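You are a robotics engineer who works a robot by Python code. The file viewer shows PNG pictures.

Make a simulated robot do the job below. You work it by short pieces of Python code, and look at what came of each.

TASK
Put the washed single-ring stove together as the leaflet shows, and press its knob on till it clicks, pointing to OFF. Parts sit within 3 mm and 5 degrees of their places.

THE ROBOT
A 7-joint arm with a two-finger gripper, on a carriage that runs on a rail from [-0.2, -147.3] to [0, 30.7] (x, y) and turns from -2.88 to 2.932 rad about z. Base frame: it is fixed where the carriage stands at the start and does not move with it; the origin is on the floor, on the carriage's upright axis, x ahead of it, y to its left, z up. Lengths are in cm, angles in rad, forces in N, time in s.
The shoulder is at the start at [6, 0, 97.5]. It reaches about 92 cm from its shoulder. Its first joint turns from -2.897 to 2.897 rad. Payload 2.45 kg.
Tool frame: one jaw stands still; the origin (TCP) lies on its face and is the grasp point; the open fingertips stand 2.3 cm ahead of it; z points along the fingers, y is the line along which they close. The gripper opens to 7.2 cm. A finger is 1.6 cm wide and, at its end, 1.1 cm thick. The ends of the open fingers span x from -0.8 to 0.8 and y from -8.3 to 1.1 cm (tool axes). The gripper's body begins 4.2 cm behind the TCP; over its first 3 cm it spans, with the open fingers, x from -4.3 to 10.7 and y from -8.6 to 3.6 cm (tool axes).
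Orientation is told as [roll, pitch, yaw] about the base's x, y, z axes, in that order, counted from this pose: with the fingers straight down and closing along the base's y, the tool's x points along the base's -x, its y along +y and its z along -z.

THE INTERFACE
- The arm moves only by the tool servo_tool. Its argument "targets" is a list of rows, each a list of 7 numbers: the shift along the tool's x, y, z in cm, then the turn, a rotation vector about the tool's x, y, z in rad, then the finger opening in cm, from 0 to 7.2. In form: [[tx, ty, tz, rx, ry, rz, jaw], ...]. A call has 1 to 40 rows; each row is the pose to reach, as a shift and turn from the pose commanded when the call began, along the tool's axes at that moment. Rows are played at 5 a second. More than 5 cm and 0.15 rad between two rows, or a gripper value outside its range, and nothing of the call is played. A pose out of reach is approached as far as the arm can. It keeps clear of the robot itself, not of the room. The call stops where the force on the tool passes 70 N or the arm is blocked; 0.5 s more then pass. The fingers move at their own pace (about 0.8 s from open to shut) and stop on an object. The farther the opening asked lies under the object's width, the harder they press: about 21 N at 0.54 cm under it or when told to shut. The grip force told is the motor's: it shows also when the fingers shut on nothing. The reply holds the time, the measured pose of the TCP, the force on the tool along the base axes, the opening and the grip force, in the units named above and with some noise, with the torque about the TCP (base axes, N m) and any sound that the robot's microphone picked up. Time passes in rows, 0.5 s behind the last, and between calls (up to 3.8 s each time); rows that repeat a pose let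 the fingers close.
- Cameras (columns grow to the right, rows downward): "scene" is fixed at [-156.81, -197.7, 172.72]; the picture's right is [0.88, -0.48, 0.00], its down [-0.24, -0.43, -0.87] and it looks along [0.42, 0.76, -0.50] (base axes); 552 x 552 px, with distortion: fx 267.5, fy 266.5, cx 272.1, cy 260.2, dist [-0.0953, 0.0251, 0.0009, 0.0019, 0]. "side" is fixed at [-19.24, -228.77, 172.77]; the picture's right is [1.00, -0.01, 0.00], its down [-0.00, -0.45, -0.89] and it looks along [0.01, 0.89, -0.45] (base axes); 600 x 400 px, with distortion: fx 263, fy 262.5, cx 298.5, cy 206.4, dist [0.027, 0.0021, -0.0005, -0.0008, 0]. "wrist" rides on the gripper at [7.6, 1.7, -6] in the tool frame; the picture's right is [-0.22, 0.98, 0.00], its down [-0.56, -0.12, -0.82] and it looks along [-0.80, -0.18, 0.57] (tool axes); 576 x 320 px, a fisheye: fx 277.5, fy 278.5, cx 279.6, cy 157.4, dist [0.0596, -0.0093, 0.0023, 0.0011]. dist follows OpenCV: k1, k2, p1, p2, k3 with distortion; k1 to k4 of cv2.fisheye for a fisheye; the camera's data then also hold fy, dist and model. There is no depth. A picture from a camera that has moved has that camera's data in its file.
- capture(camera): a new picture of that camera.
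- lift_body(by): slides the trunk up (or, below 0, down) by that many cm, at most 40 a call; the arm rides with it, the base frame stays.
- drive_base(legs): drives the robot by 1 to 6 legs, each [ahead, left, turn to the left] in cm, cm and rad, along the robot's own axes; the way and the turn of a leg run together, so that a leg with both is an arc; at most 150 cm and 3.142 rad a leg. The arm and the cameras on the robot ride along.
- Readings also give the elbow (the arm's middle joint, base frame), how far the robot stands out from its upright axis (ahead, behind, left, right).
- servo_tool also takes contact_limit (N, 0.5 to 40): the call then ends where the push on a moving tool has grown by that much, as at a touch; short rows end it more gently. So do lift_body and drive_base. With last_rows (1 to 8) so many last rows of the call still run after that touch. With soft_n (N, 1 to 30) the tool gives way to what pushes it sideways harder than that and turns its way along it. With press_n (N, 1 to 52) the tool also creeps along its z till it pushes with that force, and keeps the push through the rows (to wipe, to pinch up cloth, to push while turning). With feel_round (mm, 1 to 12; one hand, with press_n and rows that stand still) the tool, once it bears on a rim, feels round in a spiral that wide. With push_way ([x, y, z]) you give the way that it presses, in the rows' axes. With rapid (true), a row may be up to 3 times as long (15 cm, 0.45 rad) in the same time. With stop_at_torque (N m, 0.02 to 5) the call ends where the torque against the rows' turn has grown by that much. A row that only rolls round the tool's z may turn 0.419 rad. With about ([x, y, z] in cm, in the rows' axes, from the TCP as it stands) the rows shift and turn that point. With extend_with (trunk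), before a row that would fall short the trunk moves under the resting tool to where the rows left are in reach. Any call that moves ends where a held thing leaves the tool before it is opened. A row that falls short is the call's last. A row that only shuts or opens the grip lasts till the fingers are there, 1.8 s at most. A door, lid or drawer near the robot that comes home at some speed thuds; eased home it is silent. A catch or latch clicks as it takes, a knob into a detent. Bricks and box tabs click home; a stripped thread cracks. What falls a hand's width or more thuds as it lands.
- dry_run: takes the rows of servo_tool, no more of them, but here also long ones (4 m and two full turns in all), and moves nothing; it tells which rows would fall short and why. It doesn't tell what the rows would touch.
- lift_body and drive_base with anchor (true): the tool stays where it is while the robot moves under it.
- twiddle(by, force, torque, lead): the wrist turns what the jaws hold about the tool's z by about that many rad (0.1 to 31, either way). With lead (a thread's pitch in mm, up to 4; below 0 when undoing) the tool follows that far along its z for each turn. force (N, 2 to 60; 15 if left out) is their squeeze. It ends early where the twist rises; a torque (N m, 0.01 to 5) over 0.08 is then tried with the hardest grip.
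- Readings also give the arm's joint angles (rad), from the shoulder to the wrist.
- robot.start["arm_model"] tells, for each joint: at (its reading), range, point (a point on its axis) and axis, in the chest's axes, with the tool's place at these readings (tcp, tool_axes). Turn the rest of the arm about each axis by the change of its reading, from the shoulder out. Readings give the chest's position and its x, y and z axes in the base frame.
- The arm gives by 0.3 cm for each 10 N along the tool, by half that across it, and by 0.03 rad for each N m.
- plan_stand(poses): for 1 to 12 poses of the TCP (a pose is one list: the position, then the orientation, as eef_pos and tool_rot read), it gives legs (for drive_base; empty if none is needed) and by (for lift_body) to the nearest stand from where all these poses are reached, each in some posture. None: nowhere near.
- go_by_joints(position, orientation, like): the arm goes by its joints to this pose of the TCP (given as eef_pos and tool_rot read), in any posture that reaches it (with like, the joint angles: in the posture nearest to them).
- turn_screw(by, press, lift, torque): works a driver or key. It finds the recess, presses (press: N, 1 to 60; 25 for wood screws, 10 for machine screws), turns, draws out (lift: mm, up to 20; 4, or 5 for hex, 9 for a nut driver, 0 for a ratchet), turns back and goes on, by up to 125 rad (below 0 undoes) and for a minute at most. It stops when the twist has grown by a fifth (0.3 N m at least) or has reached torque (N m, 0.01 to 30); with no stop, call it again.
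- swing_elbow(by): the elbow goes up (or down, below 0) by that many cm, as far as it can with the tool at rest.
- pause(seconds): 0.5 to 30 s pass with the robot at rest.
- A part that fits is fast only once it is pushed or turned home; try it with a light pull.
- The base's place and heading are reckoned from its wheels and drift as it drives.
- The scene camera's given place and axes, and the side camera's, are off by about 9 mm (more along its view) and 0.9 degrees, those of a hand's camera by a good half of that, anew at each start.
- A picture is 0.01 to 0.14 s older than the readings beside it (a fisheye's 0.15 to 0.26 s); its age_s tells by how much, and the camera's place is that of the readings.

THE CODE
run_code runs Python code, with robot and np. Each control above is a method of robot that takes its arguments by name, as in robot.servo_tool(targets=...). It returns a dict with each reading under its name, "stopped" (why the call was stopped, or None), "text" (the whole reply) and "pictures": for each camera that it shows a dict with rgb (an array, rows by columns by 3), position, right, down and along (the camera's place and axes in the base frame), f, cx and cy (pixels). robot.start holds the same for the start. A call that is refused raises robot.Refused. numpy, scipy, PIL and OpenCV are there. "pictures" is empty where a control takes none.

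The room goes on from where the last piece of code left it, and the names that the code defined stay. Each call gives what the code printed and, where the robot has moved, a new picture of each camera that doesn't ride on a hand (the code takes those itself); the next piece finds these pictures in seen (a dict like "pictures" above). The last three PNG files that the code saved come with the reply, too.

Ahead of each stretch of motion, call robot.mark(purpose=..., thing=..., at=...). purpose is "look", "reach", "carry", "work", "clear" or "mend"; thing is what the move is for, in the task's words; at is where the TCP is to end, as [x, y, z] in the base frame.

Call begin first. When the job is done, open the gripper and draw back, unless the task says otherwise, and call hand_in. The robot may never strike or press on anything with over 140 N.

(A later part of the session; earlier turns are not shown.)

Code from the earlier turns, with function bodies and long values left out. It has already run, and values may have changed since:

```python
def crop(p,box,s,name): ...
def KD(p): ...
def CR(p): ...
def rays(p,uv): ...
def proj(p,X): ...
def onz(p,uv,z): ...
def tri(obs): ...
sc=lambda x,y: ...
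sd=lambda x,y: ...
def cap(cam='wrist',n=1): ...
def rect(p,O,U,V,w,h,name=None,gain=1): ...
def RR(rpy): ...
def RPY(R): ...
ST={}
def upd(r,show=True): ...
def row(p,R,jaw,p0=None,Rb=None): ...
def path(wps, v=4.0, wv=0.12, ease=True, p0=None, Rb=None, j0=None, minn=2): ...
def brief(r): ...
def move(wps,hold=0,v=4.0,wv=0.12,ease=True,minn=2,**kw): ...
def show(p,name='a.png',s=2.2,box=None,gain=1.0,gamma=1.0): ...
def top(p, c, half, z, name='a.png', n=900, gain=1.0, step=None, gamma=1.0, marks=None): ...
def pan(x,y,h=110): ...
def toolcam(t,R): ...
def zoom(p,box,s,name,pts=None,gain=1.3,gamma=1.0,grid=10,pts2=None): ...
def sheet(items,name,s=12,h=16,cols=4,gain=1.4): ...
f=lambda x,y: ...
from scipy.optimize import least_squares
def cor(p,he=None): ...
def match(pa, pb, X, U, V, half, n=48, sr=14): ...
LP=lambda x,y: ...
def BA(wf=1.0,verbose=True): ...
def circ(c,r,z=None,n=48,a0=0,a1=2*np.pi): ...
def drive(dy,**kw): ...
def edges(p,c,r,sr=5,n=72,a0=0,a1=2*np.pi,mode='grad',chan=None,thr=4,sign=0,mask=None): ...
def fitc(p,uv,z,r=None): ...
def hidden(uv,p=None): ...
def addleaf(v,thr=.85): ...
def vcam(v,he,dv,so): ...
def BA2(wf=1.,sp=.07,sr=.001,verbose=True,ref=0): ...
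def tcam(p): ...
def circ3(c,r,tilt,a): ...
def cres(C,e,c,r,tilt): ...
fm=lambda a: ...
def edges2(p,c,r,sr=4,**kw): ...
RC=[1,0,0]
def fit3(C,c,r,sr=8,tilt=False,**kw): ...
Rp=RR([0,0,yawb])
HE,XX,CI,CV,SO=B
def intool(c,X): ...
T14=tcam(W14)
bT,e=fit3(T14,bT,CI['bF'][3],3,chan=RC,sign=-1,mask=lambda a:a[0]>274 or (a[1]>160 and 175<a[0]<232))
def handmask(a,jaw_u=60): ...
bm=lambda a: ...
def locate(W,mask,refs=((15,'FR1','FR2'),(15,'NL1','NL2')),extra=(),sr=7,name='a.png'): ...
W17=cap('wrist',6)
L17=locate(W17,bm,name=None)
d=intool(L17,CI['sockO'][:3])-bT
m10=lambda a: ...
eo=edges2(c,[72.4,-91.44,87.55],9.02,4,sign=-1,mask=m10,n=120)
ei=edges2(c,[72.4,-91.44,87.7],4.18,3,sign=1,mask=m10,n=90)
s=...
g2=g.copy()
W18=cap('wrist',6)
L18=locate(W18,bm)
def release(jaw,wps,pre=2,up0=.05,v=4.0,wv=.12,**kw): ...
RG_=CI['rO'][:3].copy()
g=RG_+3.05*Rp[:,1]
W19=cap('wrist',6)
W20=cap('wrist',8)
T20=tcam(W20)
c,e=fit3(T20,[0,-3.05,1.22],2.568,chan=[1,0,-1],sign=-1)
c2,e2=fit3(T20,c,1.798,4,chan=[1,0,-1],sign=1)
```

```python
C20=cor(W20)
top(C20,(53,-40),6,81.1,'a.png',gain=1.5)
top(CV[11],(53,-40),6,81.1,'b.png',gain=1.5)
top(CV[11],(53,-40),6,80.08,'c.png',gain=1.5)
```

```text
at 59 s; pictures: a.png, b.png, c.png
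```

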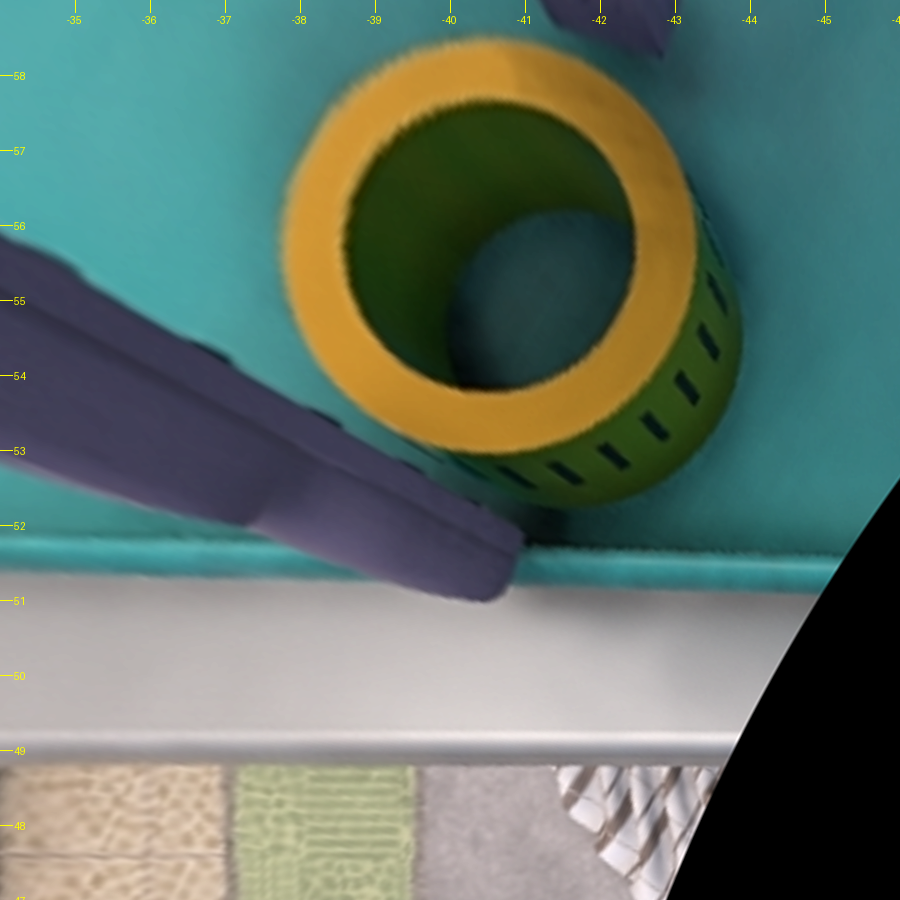

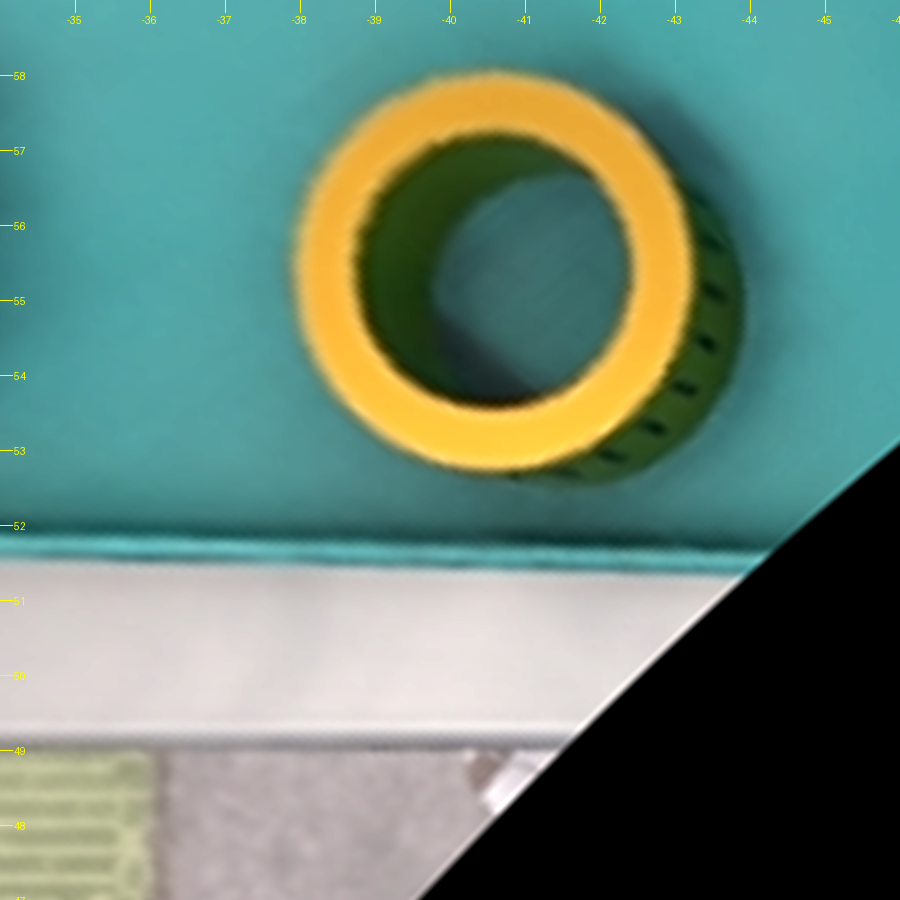

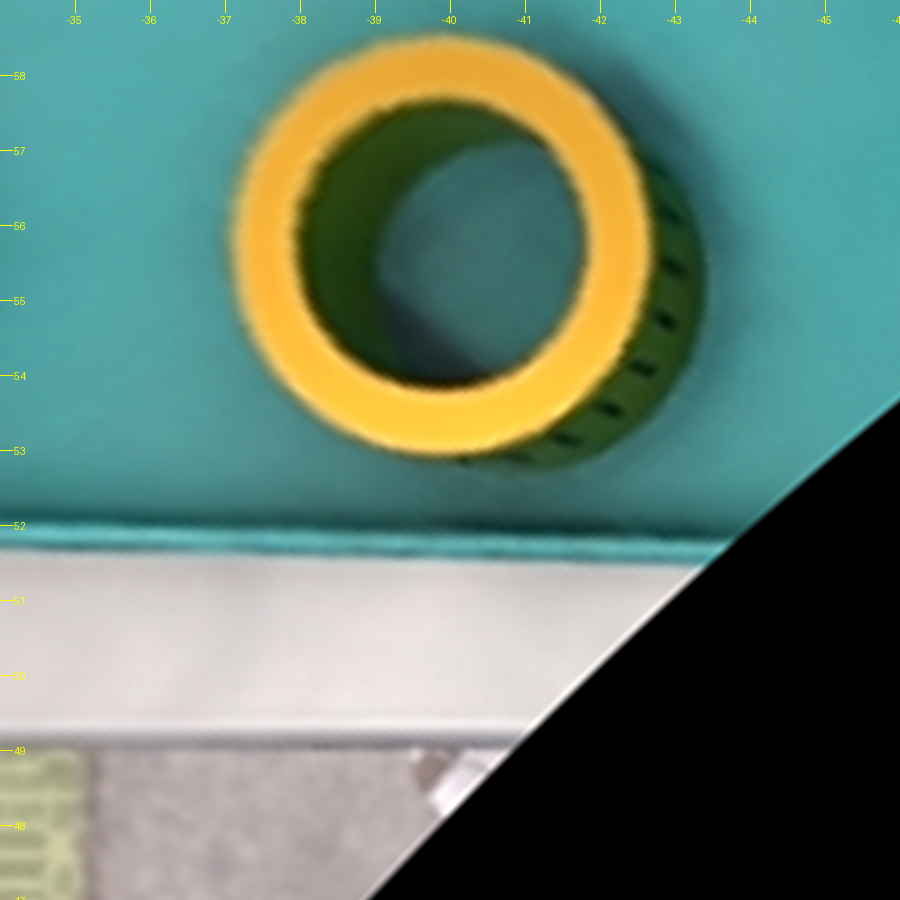

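```python
Rr=RR([0,0,0.55]); g=RG_+2.95*Rr[:,1]; g[2]=83.05
robot.mark(purpose='mend',thing='brass ring',at=list(g))
def about(c,rad,yaw,z): 
    R=RR([0,0,yaw]); p=c+rad*R[:,1]; p[2]=z; return p,R
r=move([(*about(RG_,3.08,1.22,83.8),6.35),(*about(RG_,3.08,0.95,83.9),6.35),(*about(RG_,3.05,0.62,83.8),6.35),(g,Rr,6.35)],v=1,ease=False,minn=8)
W21=cap('wrist',8); T21=tcam(W21); print(cor(W21)['tcp'],ST['cp'])
c,e=fit3(T21,[0,-2.95,1.37],2.568,chan=[1,0,-1],sign=-1); c2,e2=fit3(T21,c,1.798,4,chan=[1,0,-1],sign=1)
zoom(W21,(50,40,350,270),4,'a.png',np.vstack([e,e2]),1.2,grid=20)
L19=locate(W19,lambda a:handmask(a),name='b.png')
bS,_=fit3(L19,[72.45,-91.44,88.66],2.974,3,sign=0); bH,_=fit3(L19,[72.45,-91.44,90.1],.6,3,sign=1,n=24); print(fitc(L19,_,bS[2]+1.45))
```

```text
t 61.0 pos [53.6, -38.37, 83.16] rot [0.007, 0.001, 0.552] F [0.1, 0.0, -0.9] M [0.0, -0.02, 0.03] w 6.39 g 0.1 stop None
    joint angles: [-0.365, 0.986, 0.588, 1.37, -0.899, 1.127, 0.222]
    joints allow a turn about the tool's z of: [4.712, -3.316]
[ 53.716 -38.35   82.993] [ 53.651 -38.455  83.05 ]
fit [-0.009 -3.043  1.581] res 0.18 72
fit [ 0.063 -3.002  1.516] res 0.09 72
loc [-0.259  0.01  -0.125] [-0.084  0.414 -0.712] cost 4.6 [28, 50] 2 sd [0.021 0.025 0.017] tcp [ 68.985 -89.441  95.179] cmd [ 53.651 -38.455  83.05 ]
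fit [ 72.468 -91.418  88.697] res 0.1 62
fit [ 72.373 -91.477  90.27 ] res 0.09 24
(array([ 72.457, -91.42 ,   0.607]), 0.005, 24)
at 61 s; pictures: scene, side, a.png, b.png
```

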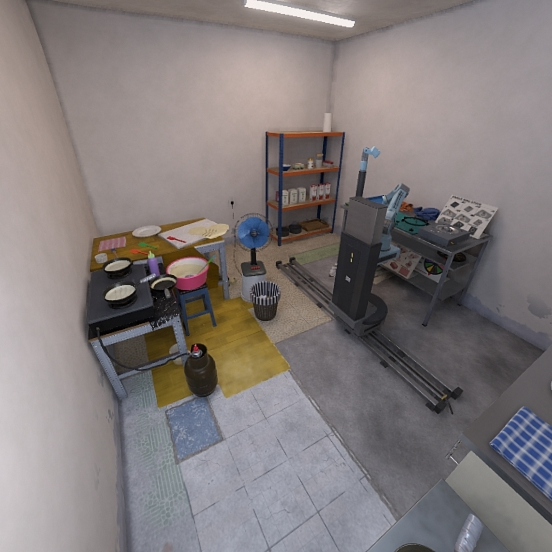

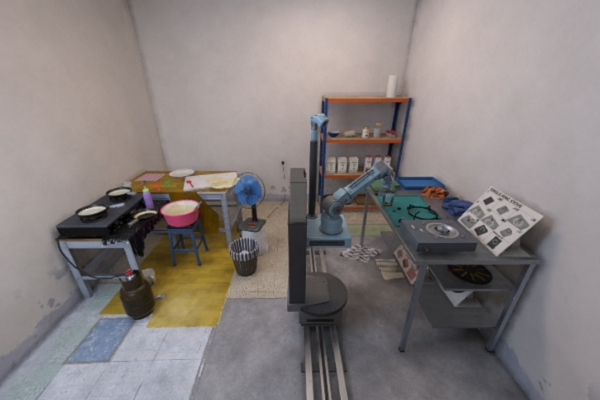

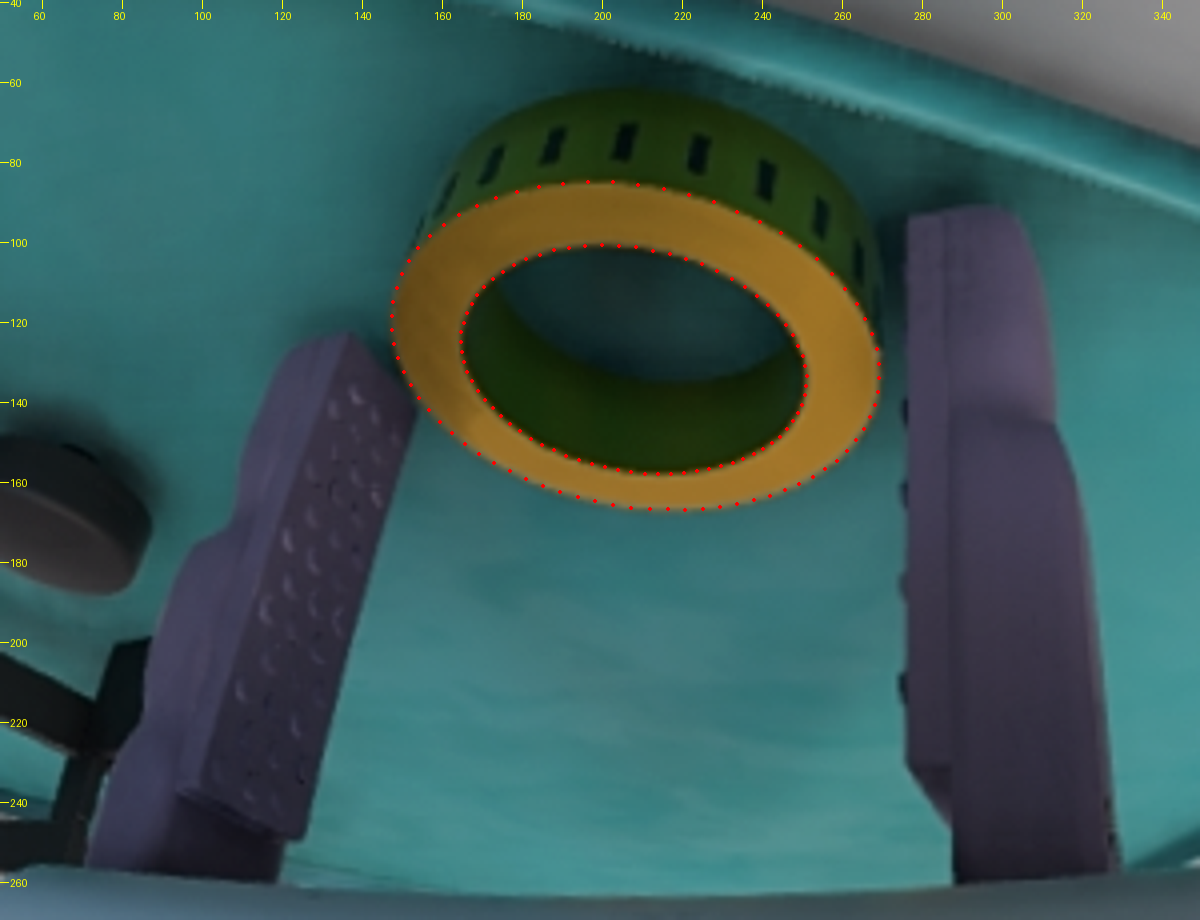

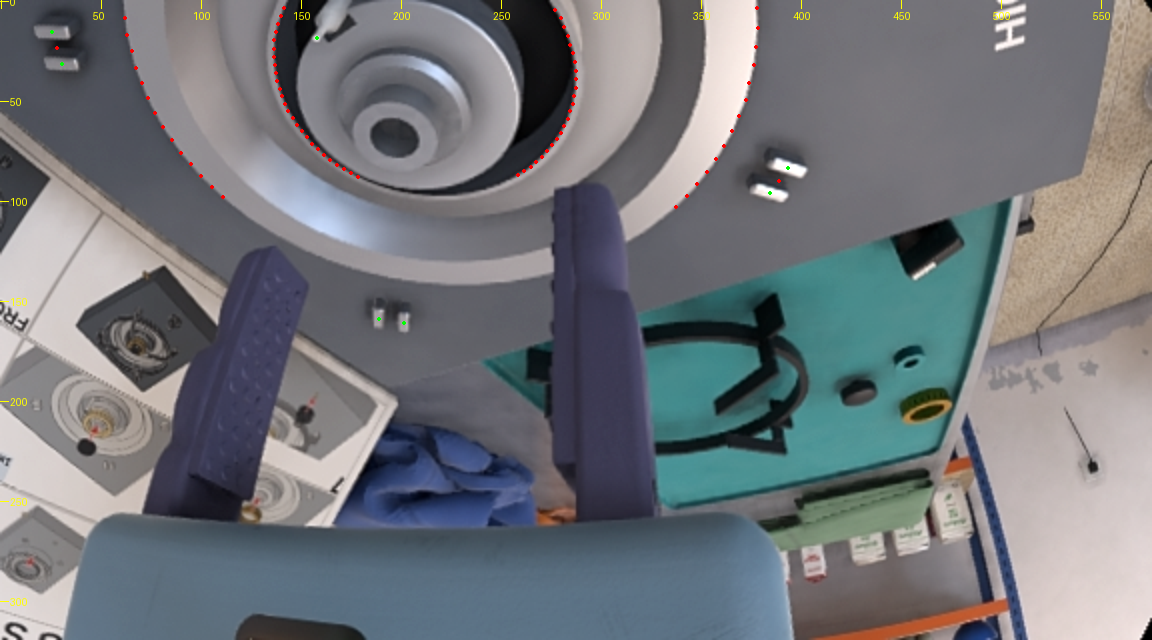

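```python
def grip(shift,mid,jaw):
    R=ST['cR']; g=ST['cp']+R@np.array(shift)
    r=upd(robot.servo_tool(targets=[row(g,R,mid,ST['cp'],R)]+[row(g,R,jaw,ST['cp'],R)]*3),False); brief(r); ST['cp']=g; ST['jaw']=jaw; return r
robot.mark(purpose='reach',thing='brass ring',at=list(ST['cp']+Rr@[0,-.45,.15]))
r=grip([0,-.45,.15],5.6,4.4)
W22=cap('wrist',6); rT,e=fit3(tcam(W22),[0,-2.57,1.4],2.568,chan=[1,0,-1],sign=-1,mask=lambda a:a[0]>274)
assert 4.8<r['width']<5.3 and r['grasp_force']>12
BS=np.array([72.46,-91.43,88.69]); h=BS-Rp@[rT[0],rT[1],0]; h[2]=90.0+1.4+rT[2]
robot.mark(purpose='carry',thing='brass ring',at=[h[0],h[1],h[2]-1.3])
p0=ST['cp']
r=move([(p0+[0,-.3,5],Rr,4.4),([59,-58,95.5],RR([0,0,.9]),4.4),(h+[-1.5,5,3.8],Rp,4.4),(h+[0,0,1.8],Rp,4.4),(h,Rp,4.4)])
W23=cap('wrist',8); rT,e=fit3(tcam(W23),rT,2.568,4,chan=[1,0,-1],sign=-1,mask=lambda a:a[0]>274)
L23=locate(W23,bm); print('burner-ring',intool(L23,BS)-rT)
zoom(W23,(100,0,340,200),5,'b.png',e,1.3,grid=10,pts2=proj(L23,circ(BS,2.974)))
```

```text
t 62.2 pos [53.75, -38.86, 82.97] rot [0.007, 0.001, 0.554] F [0.4, -0.3, 2.6] M [-0.03, 0.0, -0.02] w 4.95 g 20.4 stop None
    mean force: [0.64, 0.28, 2.32]
    joint angles: [-0.356, 0.984, 0.586, 1.377, -0.897, 1.121, 0.216]
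    joints allow a turn about the tool's z of: [4.712, -3.316]
fit [ 0.096 -2.514  1.304] res 0.11 61
t 66.3 pos [69.99, -90.79, 92.72] rot [0.001, -0.002, 1.284] F [-0.7, 0.2, -1.8] M [0.03, 0.01, -0.01] w 4.95 g 20.9 stop None
    joint angles: [0.496, 0.981, 0.67, 1.066, -1.007, 1.506, -1.618]
    joints allow a turn about the tool's z of: [6.283, -1.396]
fit [ 0.077 -2.52   1.323] res 0.19 61
loc [ 0.01  -0.114  0.02 ] [ 0.21   1.382 -1.345] cost 3.9 [35, 39] 2 sd [0.019 0.017 0.015] tcp [ 69.993 -90.822  92.704] cmd [ 70.073 -90.636  92.704]
burner-ring [-0.192 -0.027  2.68 ]
at 66 s; pictures: scene, side, a.png, b.png
```

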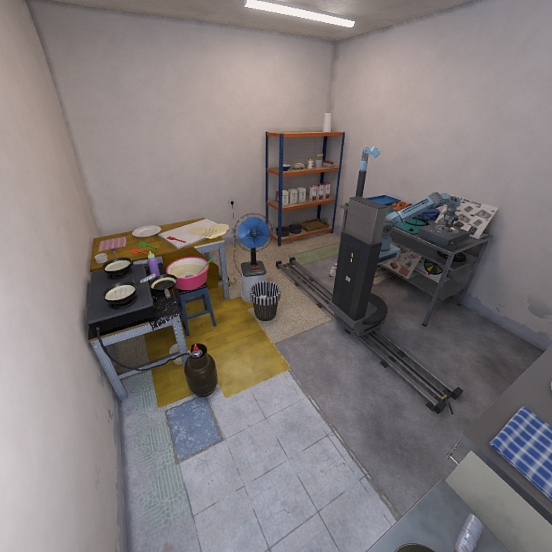

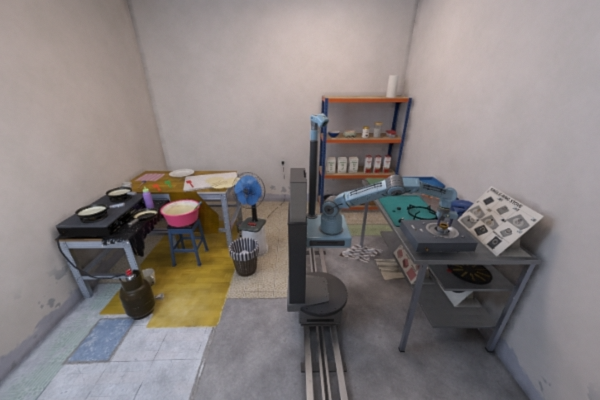

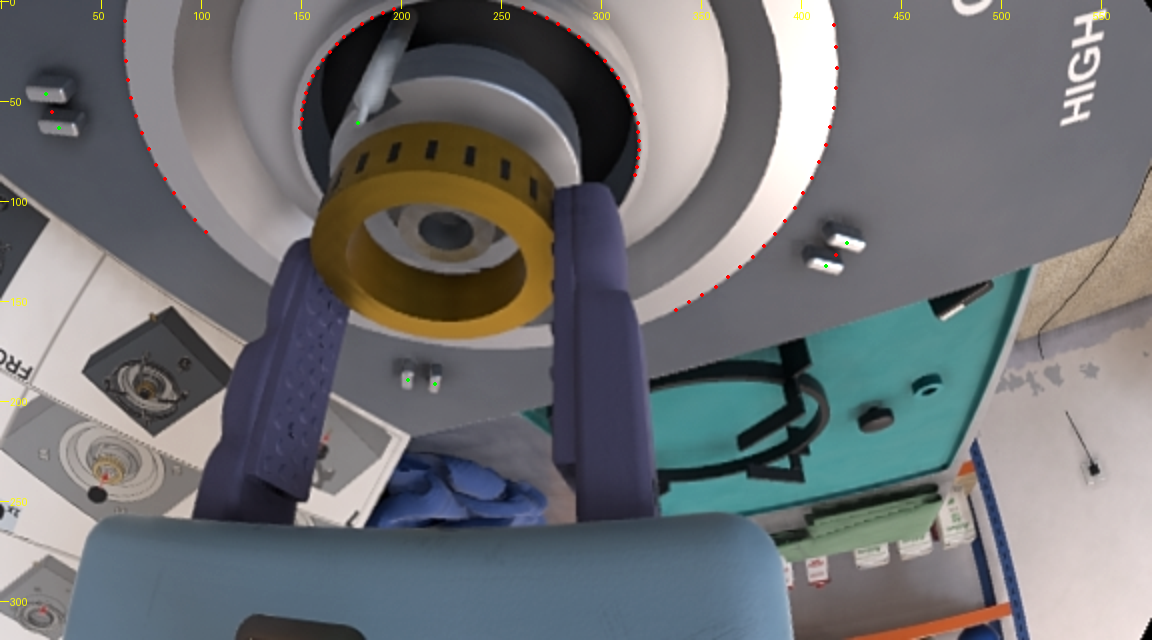

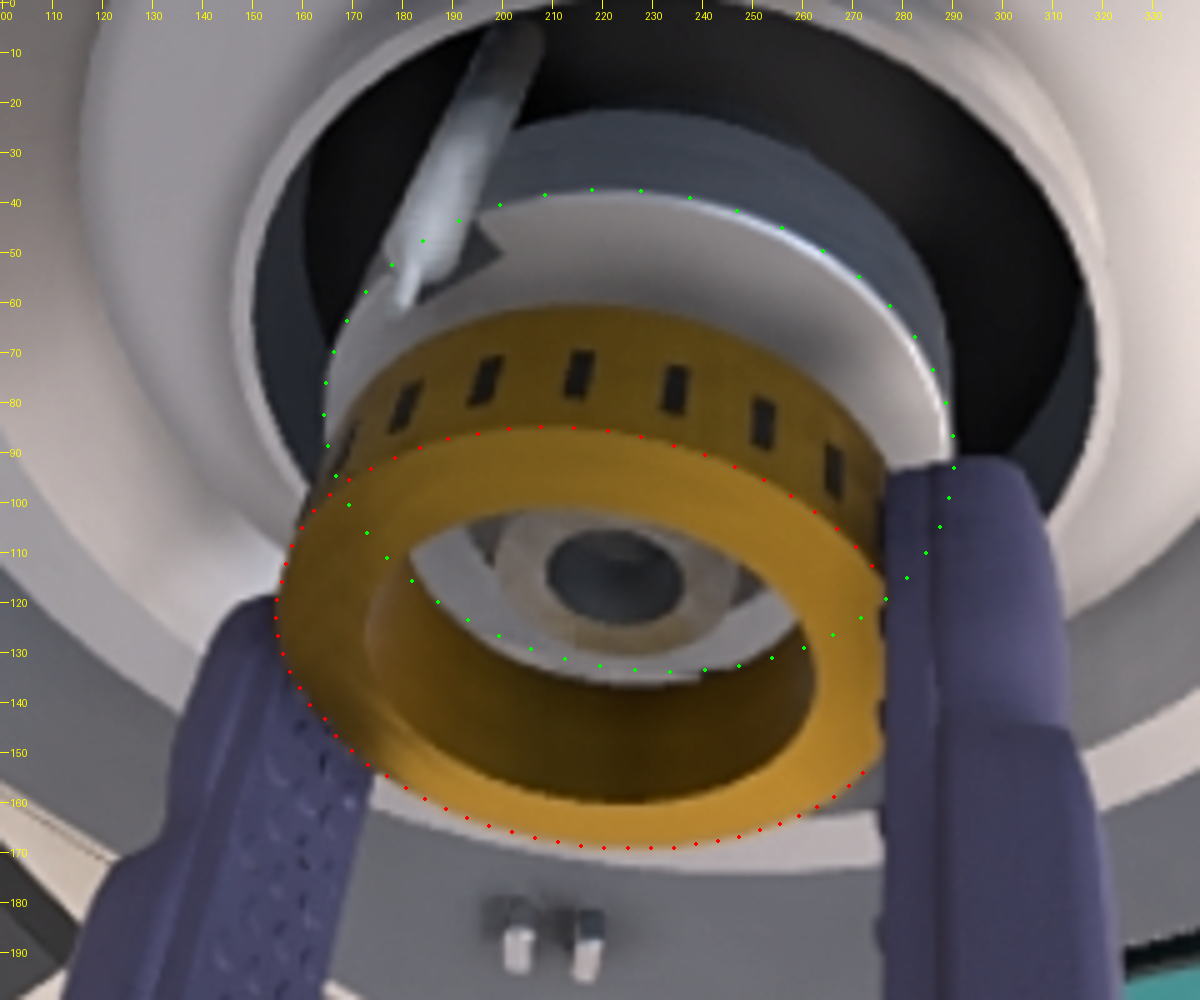

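```python
g=ST['cp']+Rp@[-.18,-.02,.2]; g2=g.copy(); g2[2]=91.05
r=move([(g,Rp,4.4),(g2,Rp,4.4)],v=.25,ease=False,contact_limit=5)
W24=cap('wrist',8); rT,e=fit3(tcam(W24),rT,2.568,4,chan=[1,0,-1],sign=-1,mask=lambda a:a[0]>274)
L24=locate(W24,bm); print('burner-ring',intool(L24,BS)-rT)
zoom(W24,(100,0,340,200),5,'b.png',e,1.3,grid=10,pts2=proj(L24,circ(BS,2.568)))
```

```text
t 68.5 pos [70.06, -90.35, 91.52] rot [-0.001, -0.002, 1.284] F [-1.6, 0.1, 0.5] M [0.01, 0.01, -0.02] w 4.91 g 20.0 stop stopped in row 7: the force on the tool changed by as much as was asked; the commanded pose now lies on the row's line, as far along as the tool got
    joint angles: [0.494, 0.993, 0.667, 1.082, -1.004, 1.471, -1.593]
    joints allow a turn about the tool's z of: [6.283, -1.396]
    stopped in row 7: the force on the tool changed by as much as was asked; the commanded pose now lies on the row's line, as far along as the tool got
fit [ 0.077 -2.53   1.317] res 0.12 59
loc [ 0.102  0.058 -0.016] [0.167 2.141 0.063] cost 5.1 [38, 44] 1 sd [0.017 0.014 0.014] tcp [ 70.119 -90.547  91.335] cmd [ 70.06 -90.35  91.52]
burner-ring [0.108 0.022 1.319]
at 68 s; pictures: scene, side, a.png, b.png
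```

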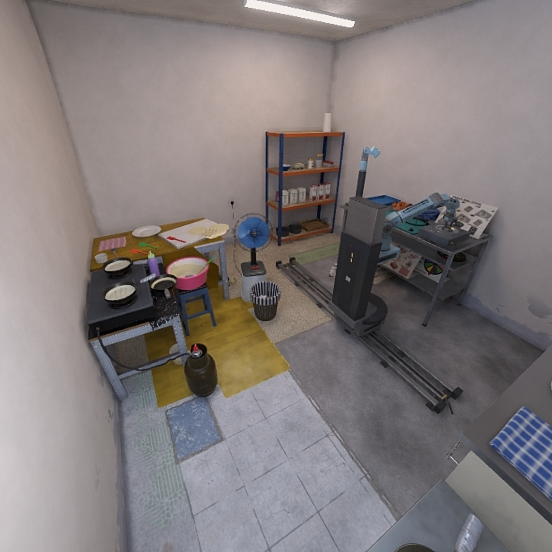

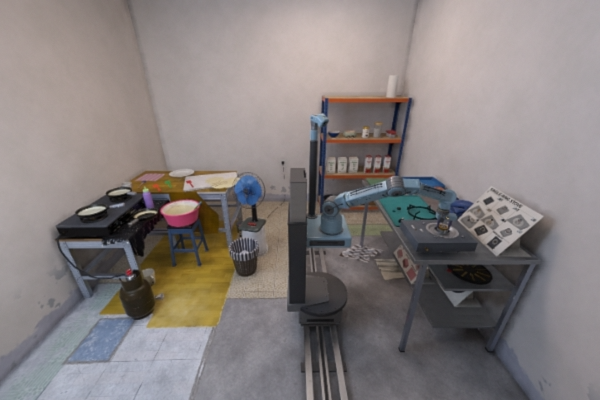

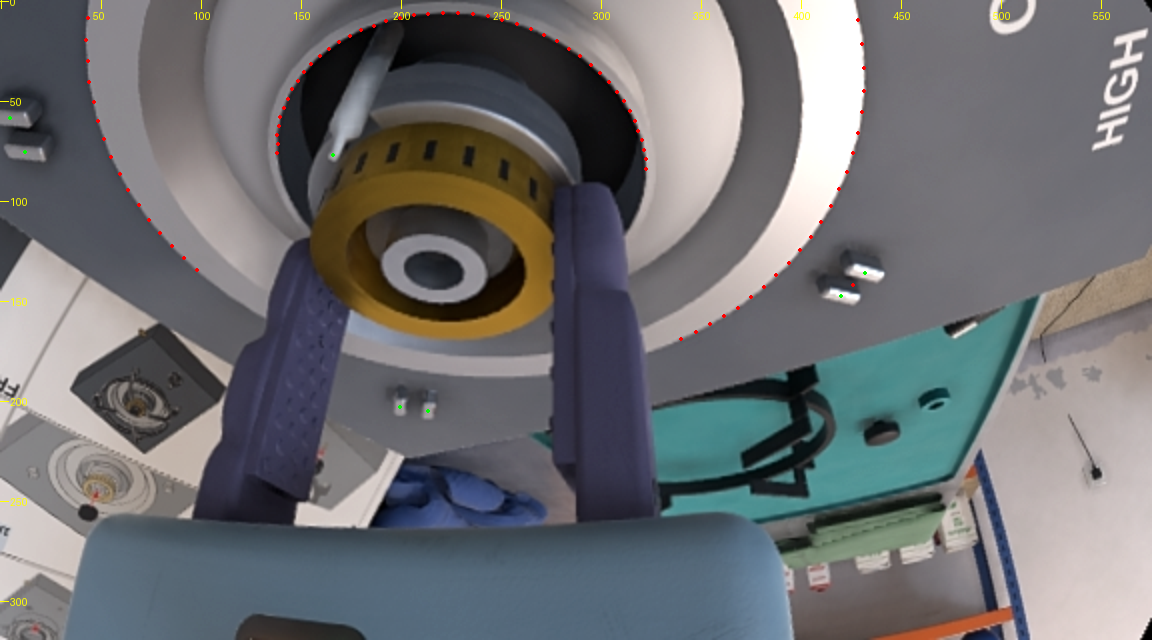

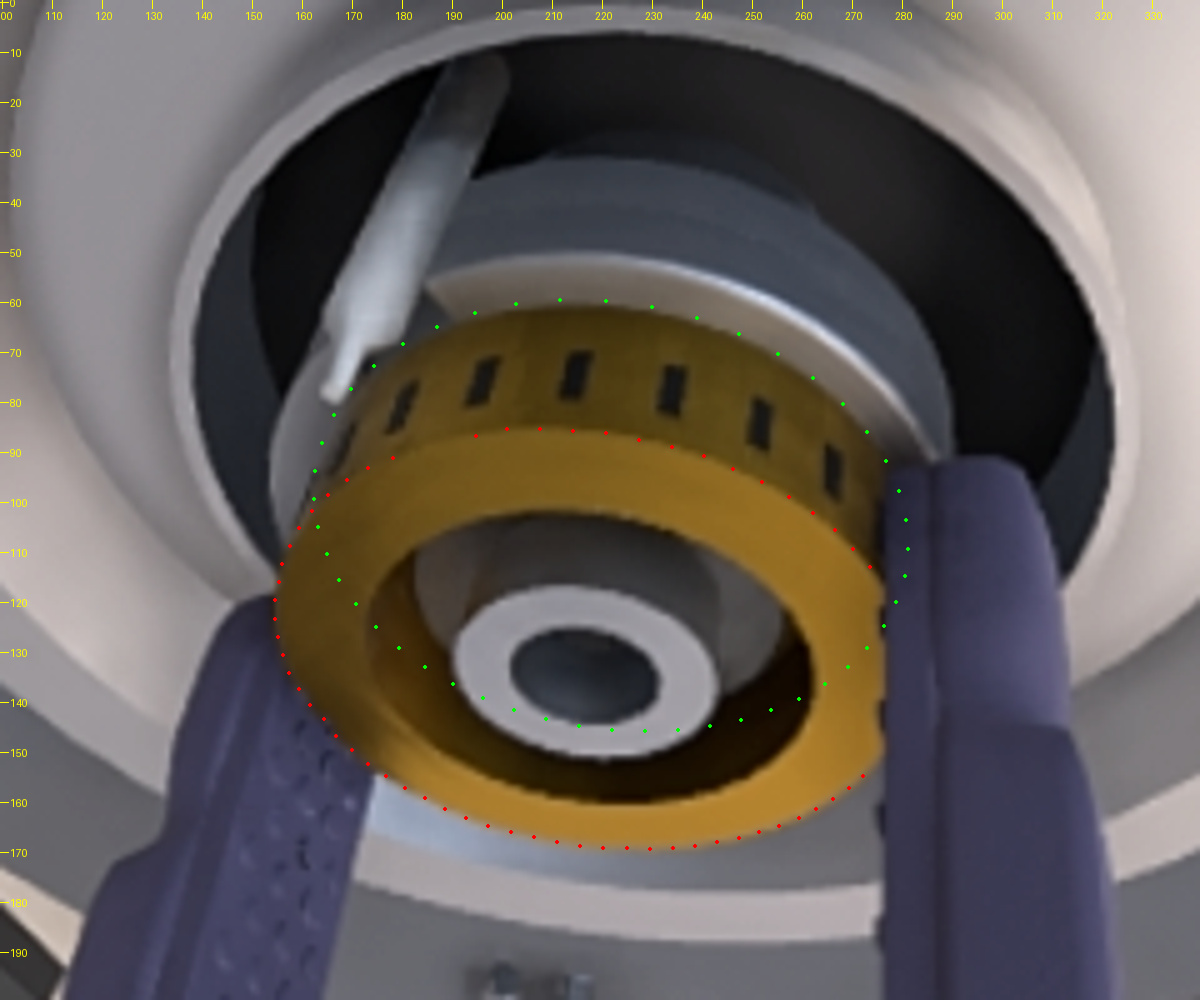

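```python
CP=CI['cap'][:3].copy()
for z in (81.1,81.0,80.9): print(z,np.linalg.norm(onz(CV[6],[(155,221.6),(175,226.3)],z)[:,:2]-CP[:2],axis=1),np.linalg.norm(onz(CV[5],[(172,151)],z)[:,:2]-CP[:2],axis=1))
print('stand',tri([(CV[5],(141,177)),(CV[6],(128.5,238)),(CV[15],(456,178))]))
print('A foot bottom outer',tri([(CV[3],(493,32.8)),(CV[4],(306.5,50.8)),(CV[11],f(446,213))]))
print('A foot top outer',tri([(CV[3],(505,46)),(CV[4],(309.5,65)),(CV[11],f(440,257))]))
print('A arm inner top',tri([(CV[3],(459.7,97.5)),(CV[4],(263.7,123.3))]))
print('A arm outer top',tri([(CV[3],f(1114,150)),(CV[5],(246.5,209.5)),(CV[11],f(391,304))]))
print('B foot bottom outer',tri([(CV[3],(351.6,28.8)),(CV[4],(159,69.8)),(CV[11],f(105,26))]))
print('B arm inner top',tri([(CV[3],(406,98.7)),(CV[4],(207,128.5)),(CV[11],f(135,245))]))
print('C arm outer top',tri([(CV[3],(354.8,160)),(CV[4],(202.5,179))]))
print('D arm outer top',tri([(CV[3],f(1006,336)),(CV[5],(408.3,215))]))
```

```text
81.1 [1.935 1.949] [1.811]
81.0 [1.674 1.712] [1.667]
80.9 [1.422 1.493] [1.524]
stand (array([ 57.14, -52.3 ,  81.13]), [array([ 0.5, -0.1]), array([ 0.3, -0.4]), array([0.5, 0.3])])
A foot bottom outer (array([ 68.21, -49.23,  80.26]), [array([0.3, 0.2]), array([ 0.3, -0. ]), array([-0.4, -0.6])])
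A foot top outer (array([ 68.28, -49.07,  82.8 ]), [array([0.6, 0.3]), array([0.9, 0. ]), array([-1.1, -1.2])])
A arm inner top (array([ 72.92, -55.11,  85.39]), [array([-0., -0.]), array([0., 0.])])
A arm outer top (array([ 69.08, -50.31,  85.48]), [array([ 0.5, -0.1]), array([0.9, 0.7]), array([ 0.2, -0.9])])
B foot bottom outer (array([ 66.3 , -66.24,  80.2 ]), [array([0.3, 0.1]), array([0.5, 0.4]), array([-0.4, -1.1])])
B arm inner top (array([ 72.24, -61.56,  85.34]), [array([0.4, 0.1]), array([ 0.8, -0.1]), array([-1.1, -0.7])])
C arm outer top (array([ 82.39, -67.23,  85.42]), [array([0., 0.]), array([-0., -0.])])
D arm outer top (array([ 84.18, -52.06,  85.45]), [array([0. , 0.4]), array([-0.3, -0.4])])
at 68 s; pictures: none, as the robot has not moved
```

```python
ST['cp']=np.array([g2[0],g2[1],91.35]); ST['cR']=Rp
g=CP+2.1*Rp[:,1]; g[2]=83.4
robot.mark(purpose='clear',thing='brass ring',at=list(ST['cp']+[-.6,1,4]))
r=release(5.7,[(ST['cp']+[-.6,1,4],Rp,5.7)])
W25=cap('wrist',6)
robot.mark(purpose='reach',thing='burner cap',at=list(g))
r=move([([62.5,-60,94],Rp,4.3),(g+[0,-.3,6],Rp,4.3),(g+[0,0,2],Rp,4.3),(g,Rp,4.3)])
W26=cap('wrist',8); T26=tcam(W26); print(cor(W26)['tcp'],ST['cp'])
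c,e=fit3(T26,[0,-2.1,1.58],1.574,chan=[1,0,0],sign=-1)
zoom(W26,(120,50,330,200),6,'a.png',e,1.8,grid=20)
L25=locate(W25,lambda a:handmask(a),name='b.png')
fit3(L25,BS+[0,0,1.35],2.568,3,chan=[1,0,-1],sign=-1); bH,_=fit3(L25,[72.45,-91.44,90.1],.607,3,sign=1,n=24); print(fitc(L25,_,90.14))
```

```text
t 70.8 pos [69.62, -89.37, 95.46] rot [-0.001, -0.002, 1.282] F [-0.1, -0.4, -0.7] M [-0.01, 0.0, -0.01] w 5.73 g 0.1 stop None
    joint angles: [0.48, 0.934, 0.663, 1.068, -0.991, 1.545, -1.627]
    joints allow a turn about the tool's z of: [6.283, -1.396]
t 74.2 pos [59.99, -48.75, 83.53] rot [-0.002, 0.0, 1.289] F [-0.5, -1.0, -0.5] M [-0.02, 0.0, 0.01] w 4.4 g 0.1 stop None
    joint angles: [-0.119, 0.998, 0.681, 1.393, -1.004, 1.164, -0.661]
    joints allow a turn about the tool's z of: [5.76, -2.443]
[ 59.963 -48.814  83.513] [ 59.855 -48.955  83.4  ]
fit [ 0.491 -1.837  1.449] res 0.29 44
loc [ 0.065 -0.144 -0.293] [ 0.234  0.275 -0.995] cost 13.1 [29, 45] 2 sd [0.022 0.025 0.016] tcp [ 69.626 -89.619  95.18 ] cmd [ 59.855 -48.955  83.4  ]
fit [ 72.515 -91.364  90.001] res 0.1 72
fit [ 72.505 -91.378  90.067] res 0.08 24
(array([ 72.459, -91.413,   0.603]), 0.004, 24)
at 74 s; pictures: scene, side, a.png, b.png
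```

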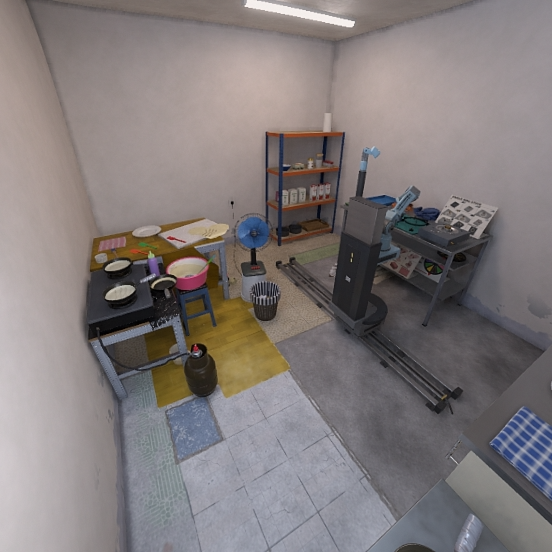

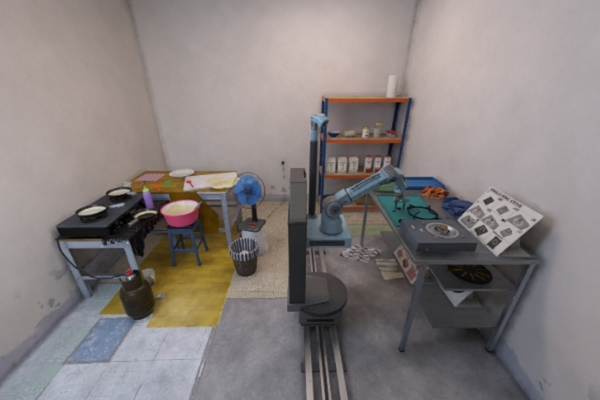

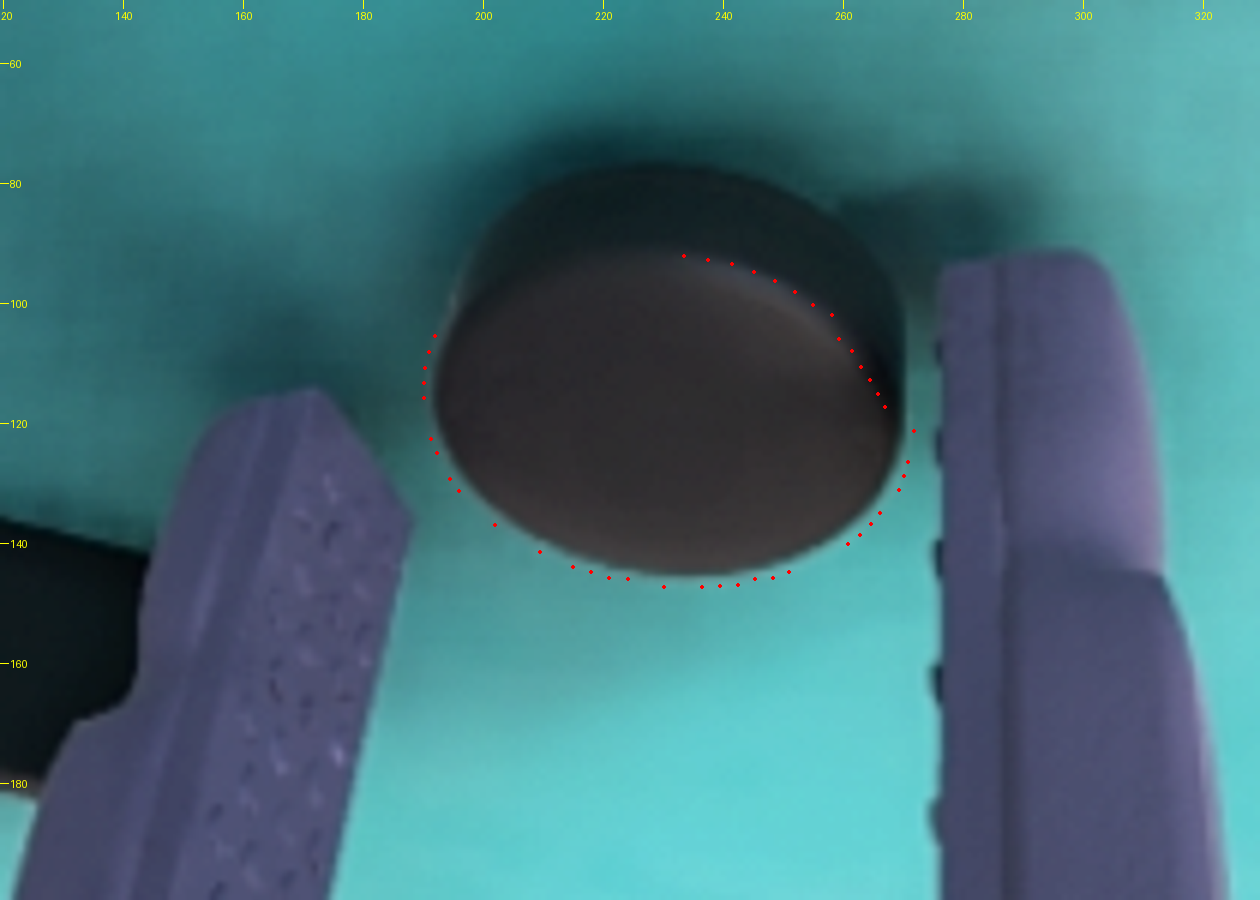

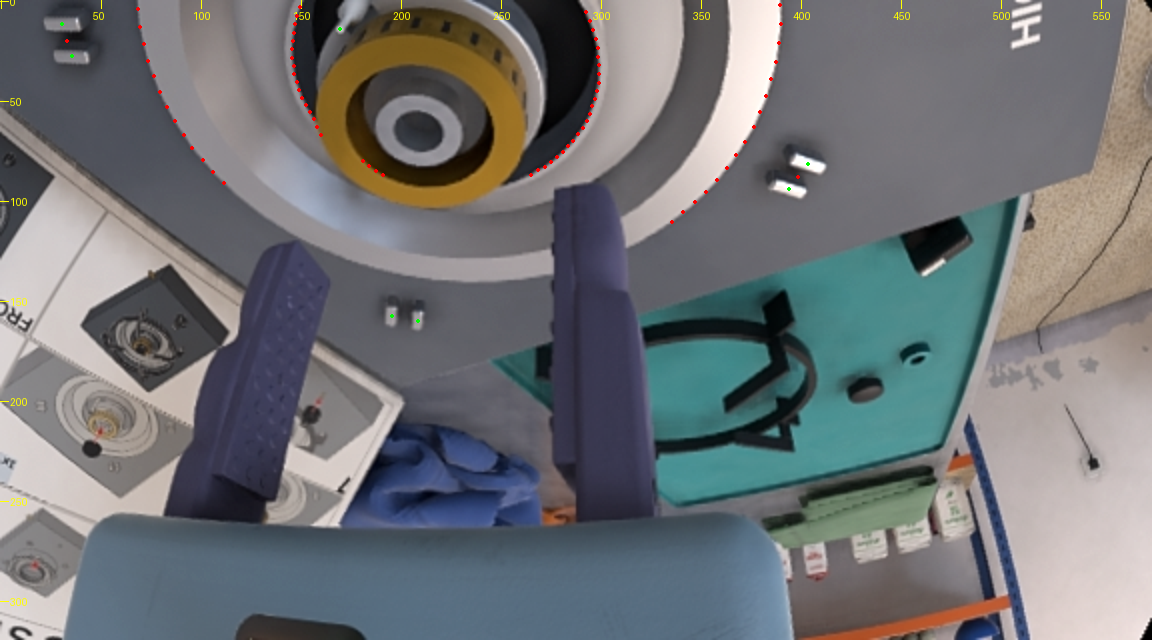

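```python
def fitcap(T,c,r=1.574,t=None,sr=6,chan=[0,1,0],mask=None,fixz=None):
    c=np.array(c,float); tt=t or .85
    for s_ in (sr,2.5):
        a=np.arctan2(*(T['position']-c)[[1,0]])
        e1=edges(T,c,r,s_,n=30,a0=a+1.65,a1=a+4.7,chan=chan,sign=1,mask=mask); e2=edges(T,c+[0,0,tt],r,s_,n=30,a0=a-1.45,a1=a+1.55,chan=chan,sign=1,mask=mask,thr=2)
        s=least_squares(lambda x:np.r_[cres(T,e1,x[:3],r,[0,0]),cres(T,e2,x[:3]+[0,0,t or x[3]],r,[0,0]),0 if fixz is None else (x[2]-fixz)*1e3],np.r_[c,tt],loss='soft_l1',f_scale=.3); c=s.x[:3]; tt=t or s.x[3]
    print('cap',c,tt,round(float(np.median(abs(s.fun))),2),len(e1),len(e2)); return c,tt,np.vstack([e1,e2])
c,tt,e=fitcap(T26,[.25,-2,1.7]); fitcap(T26,c,1.6)
zoom(W26,(120,50,330,200),6,'a.png',e,1.8,grid=20);
```

```text
cap [ 0.202 -1.962  1.781] 0.9084209391426527 0.12 30 30
cap [ 0.076 -2.024  1.907] 0.923746435013179 0.15 30 30
at 74 s; pictures: a.png
```

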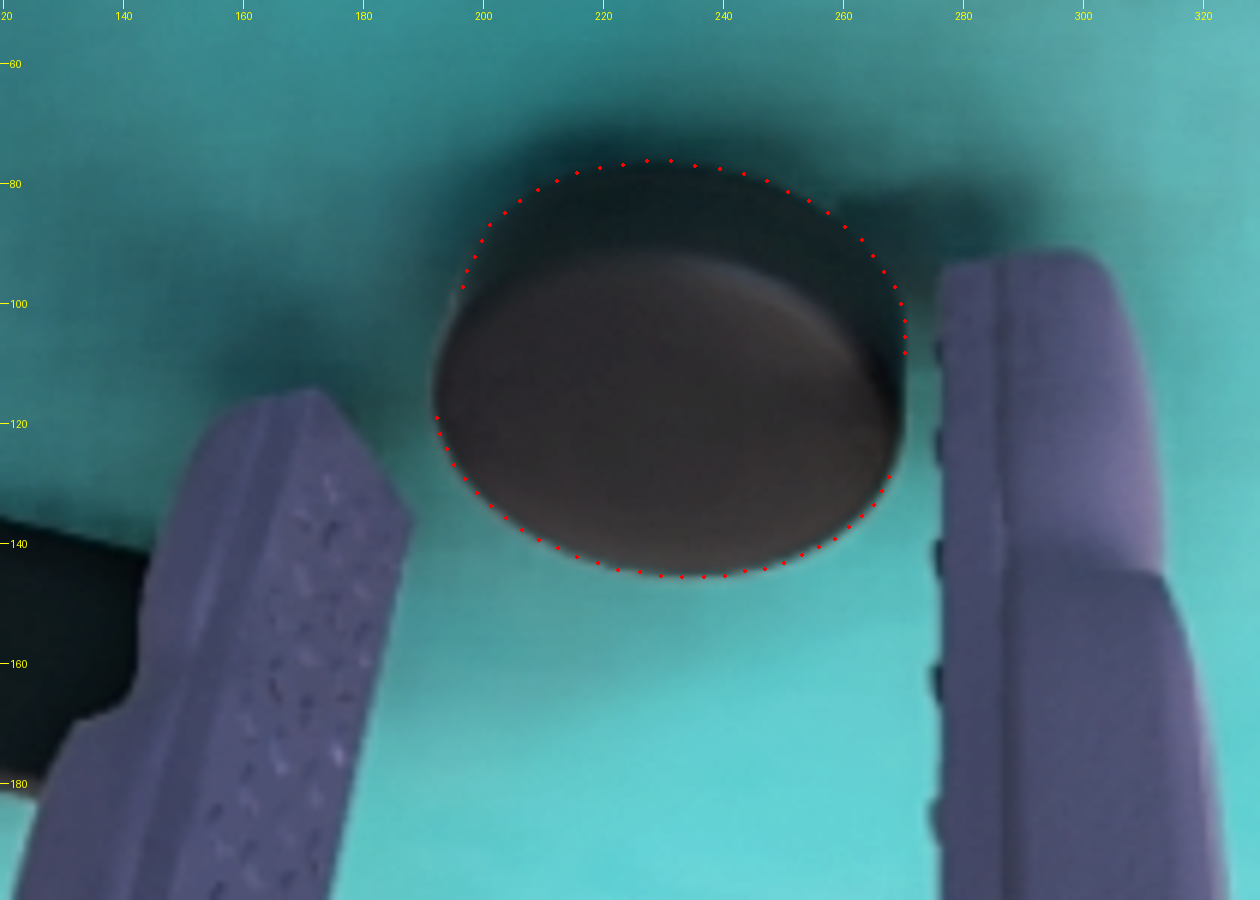

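```python
robot.mark(purpose='reach',thing='burner cap',at=list(ST['cp']+Rp@[.17,-.36,.25]))
r=grip([.17,-.36,.25],3.7,2.5)
W27=cap('wrist',6); cm=lambda a:a[0]>272 or (a[0]<212 and a[1]>108)
cT,tt,e=fitcap(tcam(W27),[0,-1.57,1.5],mask=cm); print(cor(W27)['tcp'])
zoom(W27,(120,50,330,200),6,'c.png',e,1.8,grid=20)
assert 2.8<r['width']<3.3 and r['grasp_force']>12 and abs(tt-.91)<.12
BH=np.array([72.47,-91.41,90.12]); h=BH-Rp@[cT[0],cT[1],0]; h[2]=BH[2]+cT[2]+.91+.7+1.0
robot.mark(purpose='carry',thing='burner cap',at=[h[0],h[1],h[2]-1.7])
p0=ST['cp']
r=move([(p0+[0,-.3,6],Rp,2.5),([62.5,-61,95.5],Rp,2.5),(h+[-1.5,5,2.8],Rp,2.5),(h+[0,0,1.3],Rp,2.5),(h,Rp,2.5)])
W28=cap('wrist',8); bm2=lambda a: handmask(a,130) or np.hypot((a[0]-240)/72,(a[1]-80)/70)<1
L28=locate(W28,bm2); print('boss-cap',intool(L28,BH)-cT)
zoom(W28,(120,0,360,200),5,'b.png',e,1.5,grid=10,pts2=proj(L28,np.vstack([circ(BH,.6),circ([72.515,-91.364,90.0],2.568)])))
```

```text
t 75.5 pos [60.21, -49.08, 83.26] rot [-0.004, 0.0, 1.289] F [0.6, 0.4, 0.9] M [0.0, 0.01, -0.01] w 3.05 g 20.3 stop None
    mean force: [0.0, 0.05, 0.78]
    joint angles: [-0.115, 1.002, 0.679, 1.388, -1.004, 1.161, -0.667]
    joints allow a turn about the tool's z of: [5.76, -2.443]
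cap [-0.057 -1.597  1.502] 0.9403953640398344 0.2 18 20
[ 60.143 -49.019  83.184]
t 79.1 pos [71.04, -91.34, 94.24] rot [-0.002, 0.0, 1.289] F [-0.5, 0.6, -0.2] M [-0.02, 0.03, 0.01] w 3.05 g 20.9 stop None
    joint angles: [0.469, 0.988, 0.644, 0.976, -1.011, 1.574, -1.691]
    joints allow a turn about the tool's z of: [6.283, -1.396]
loc [-0.11  -0.092  0.145] [ 0.199  1.127 -0.208] cost 3.6 [42, 32] 2 sd [0.021 0.019 0.017] tcp [ 70.91  -91.417  94.342] cmd [ 70.92  -91.019  94.232]
boss-cap [-0.383  0.103  2.719]
at 79 s; pictures: scene, side, c.png, a.png, b.png
```

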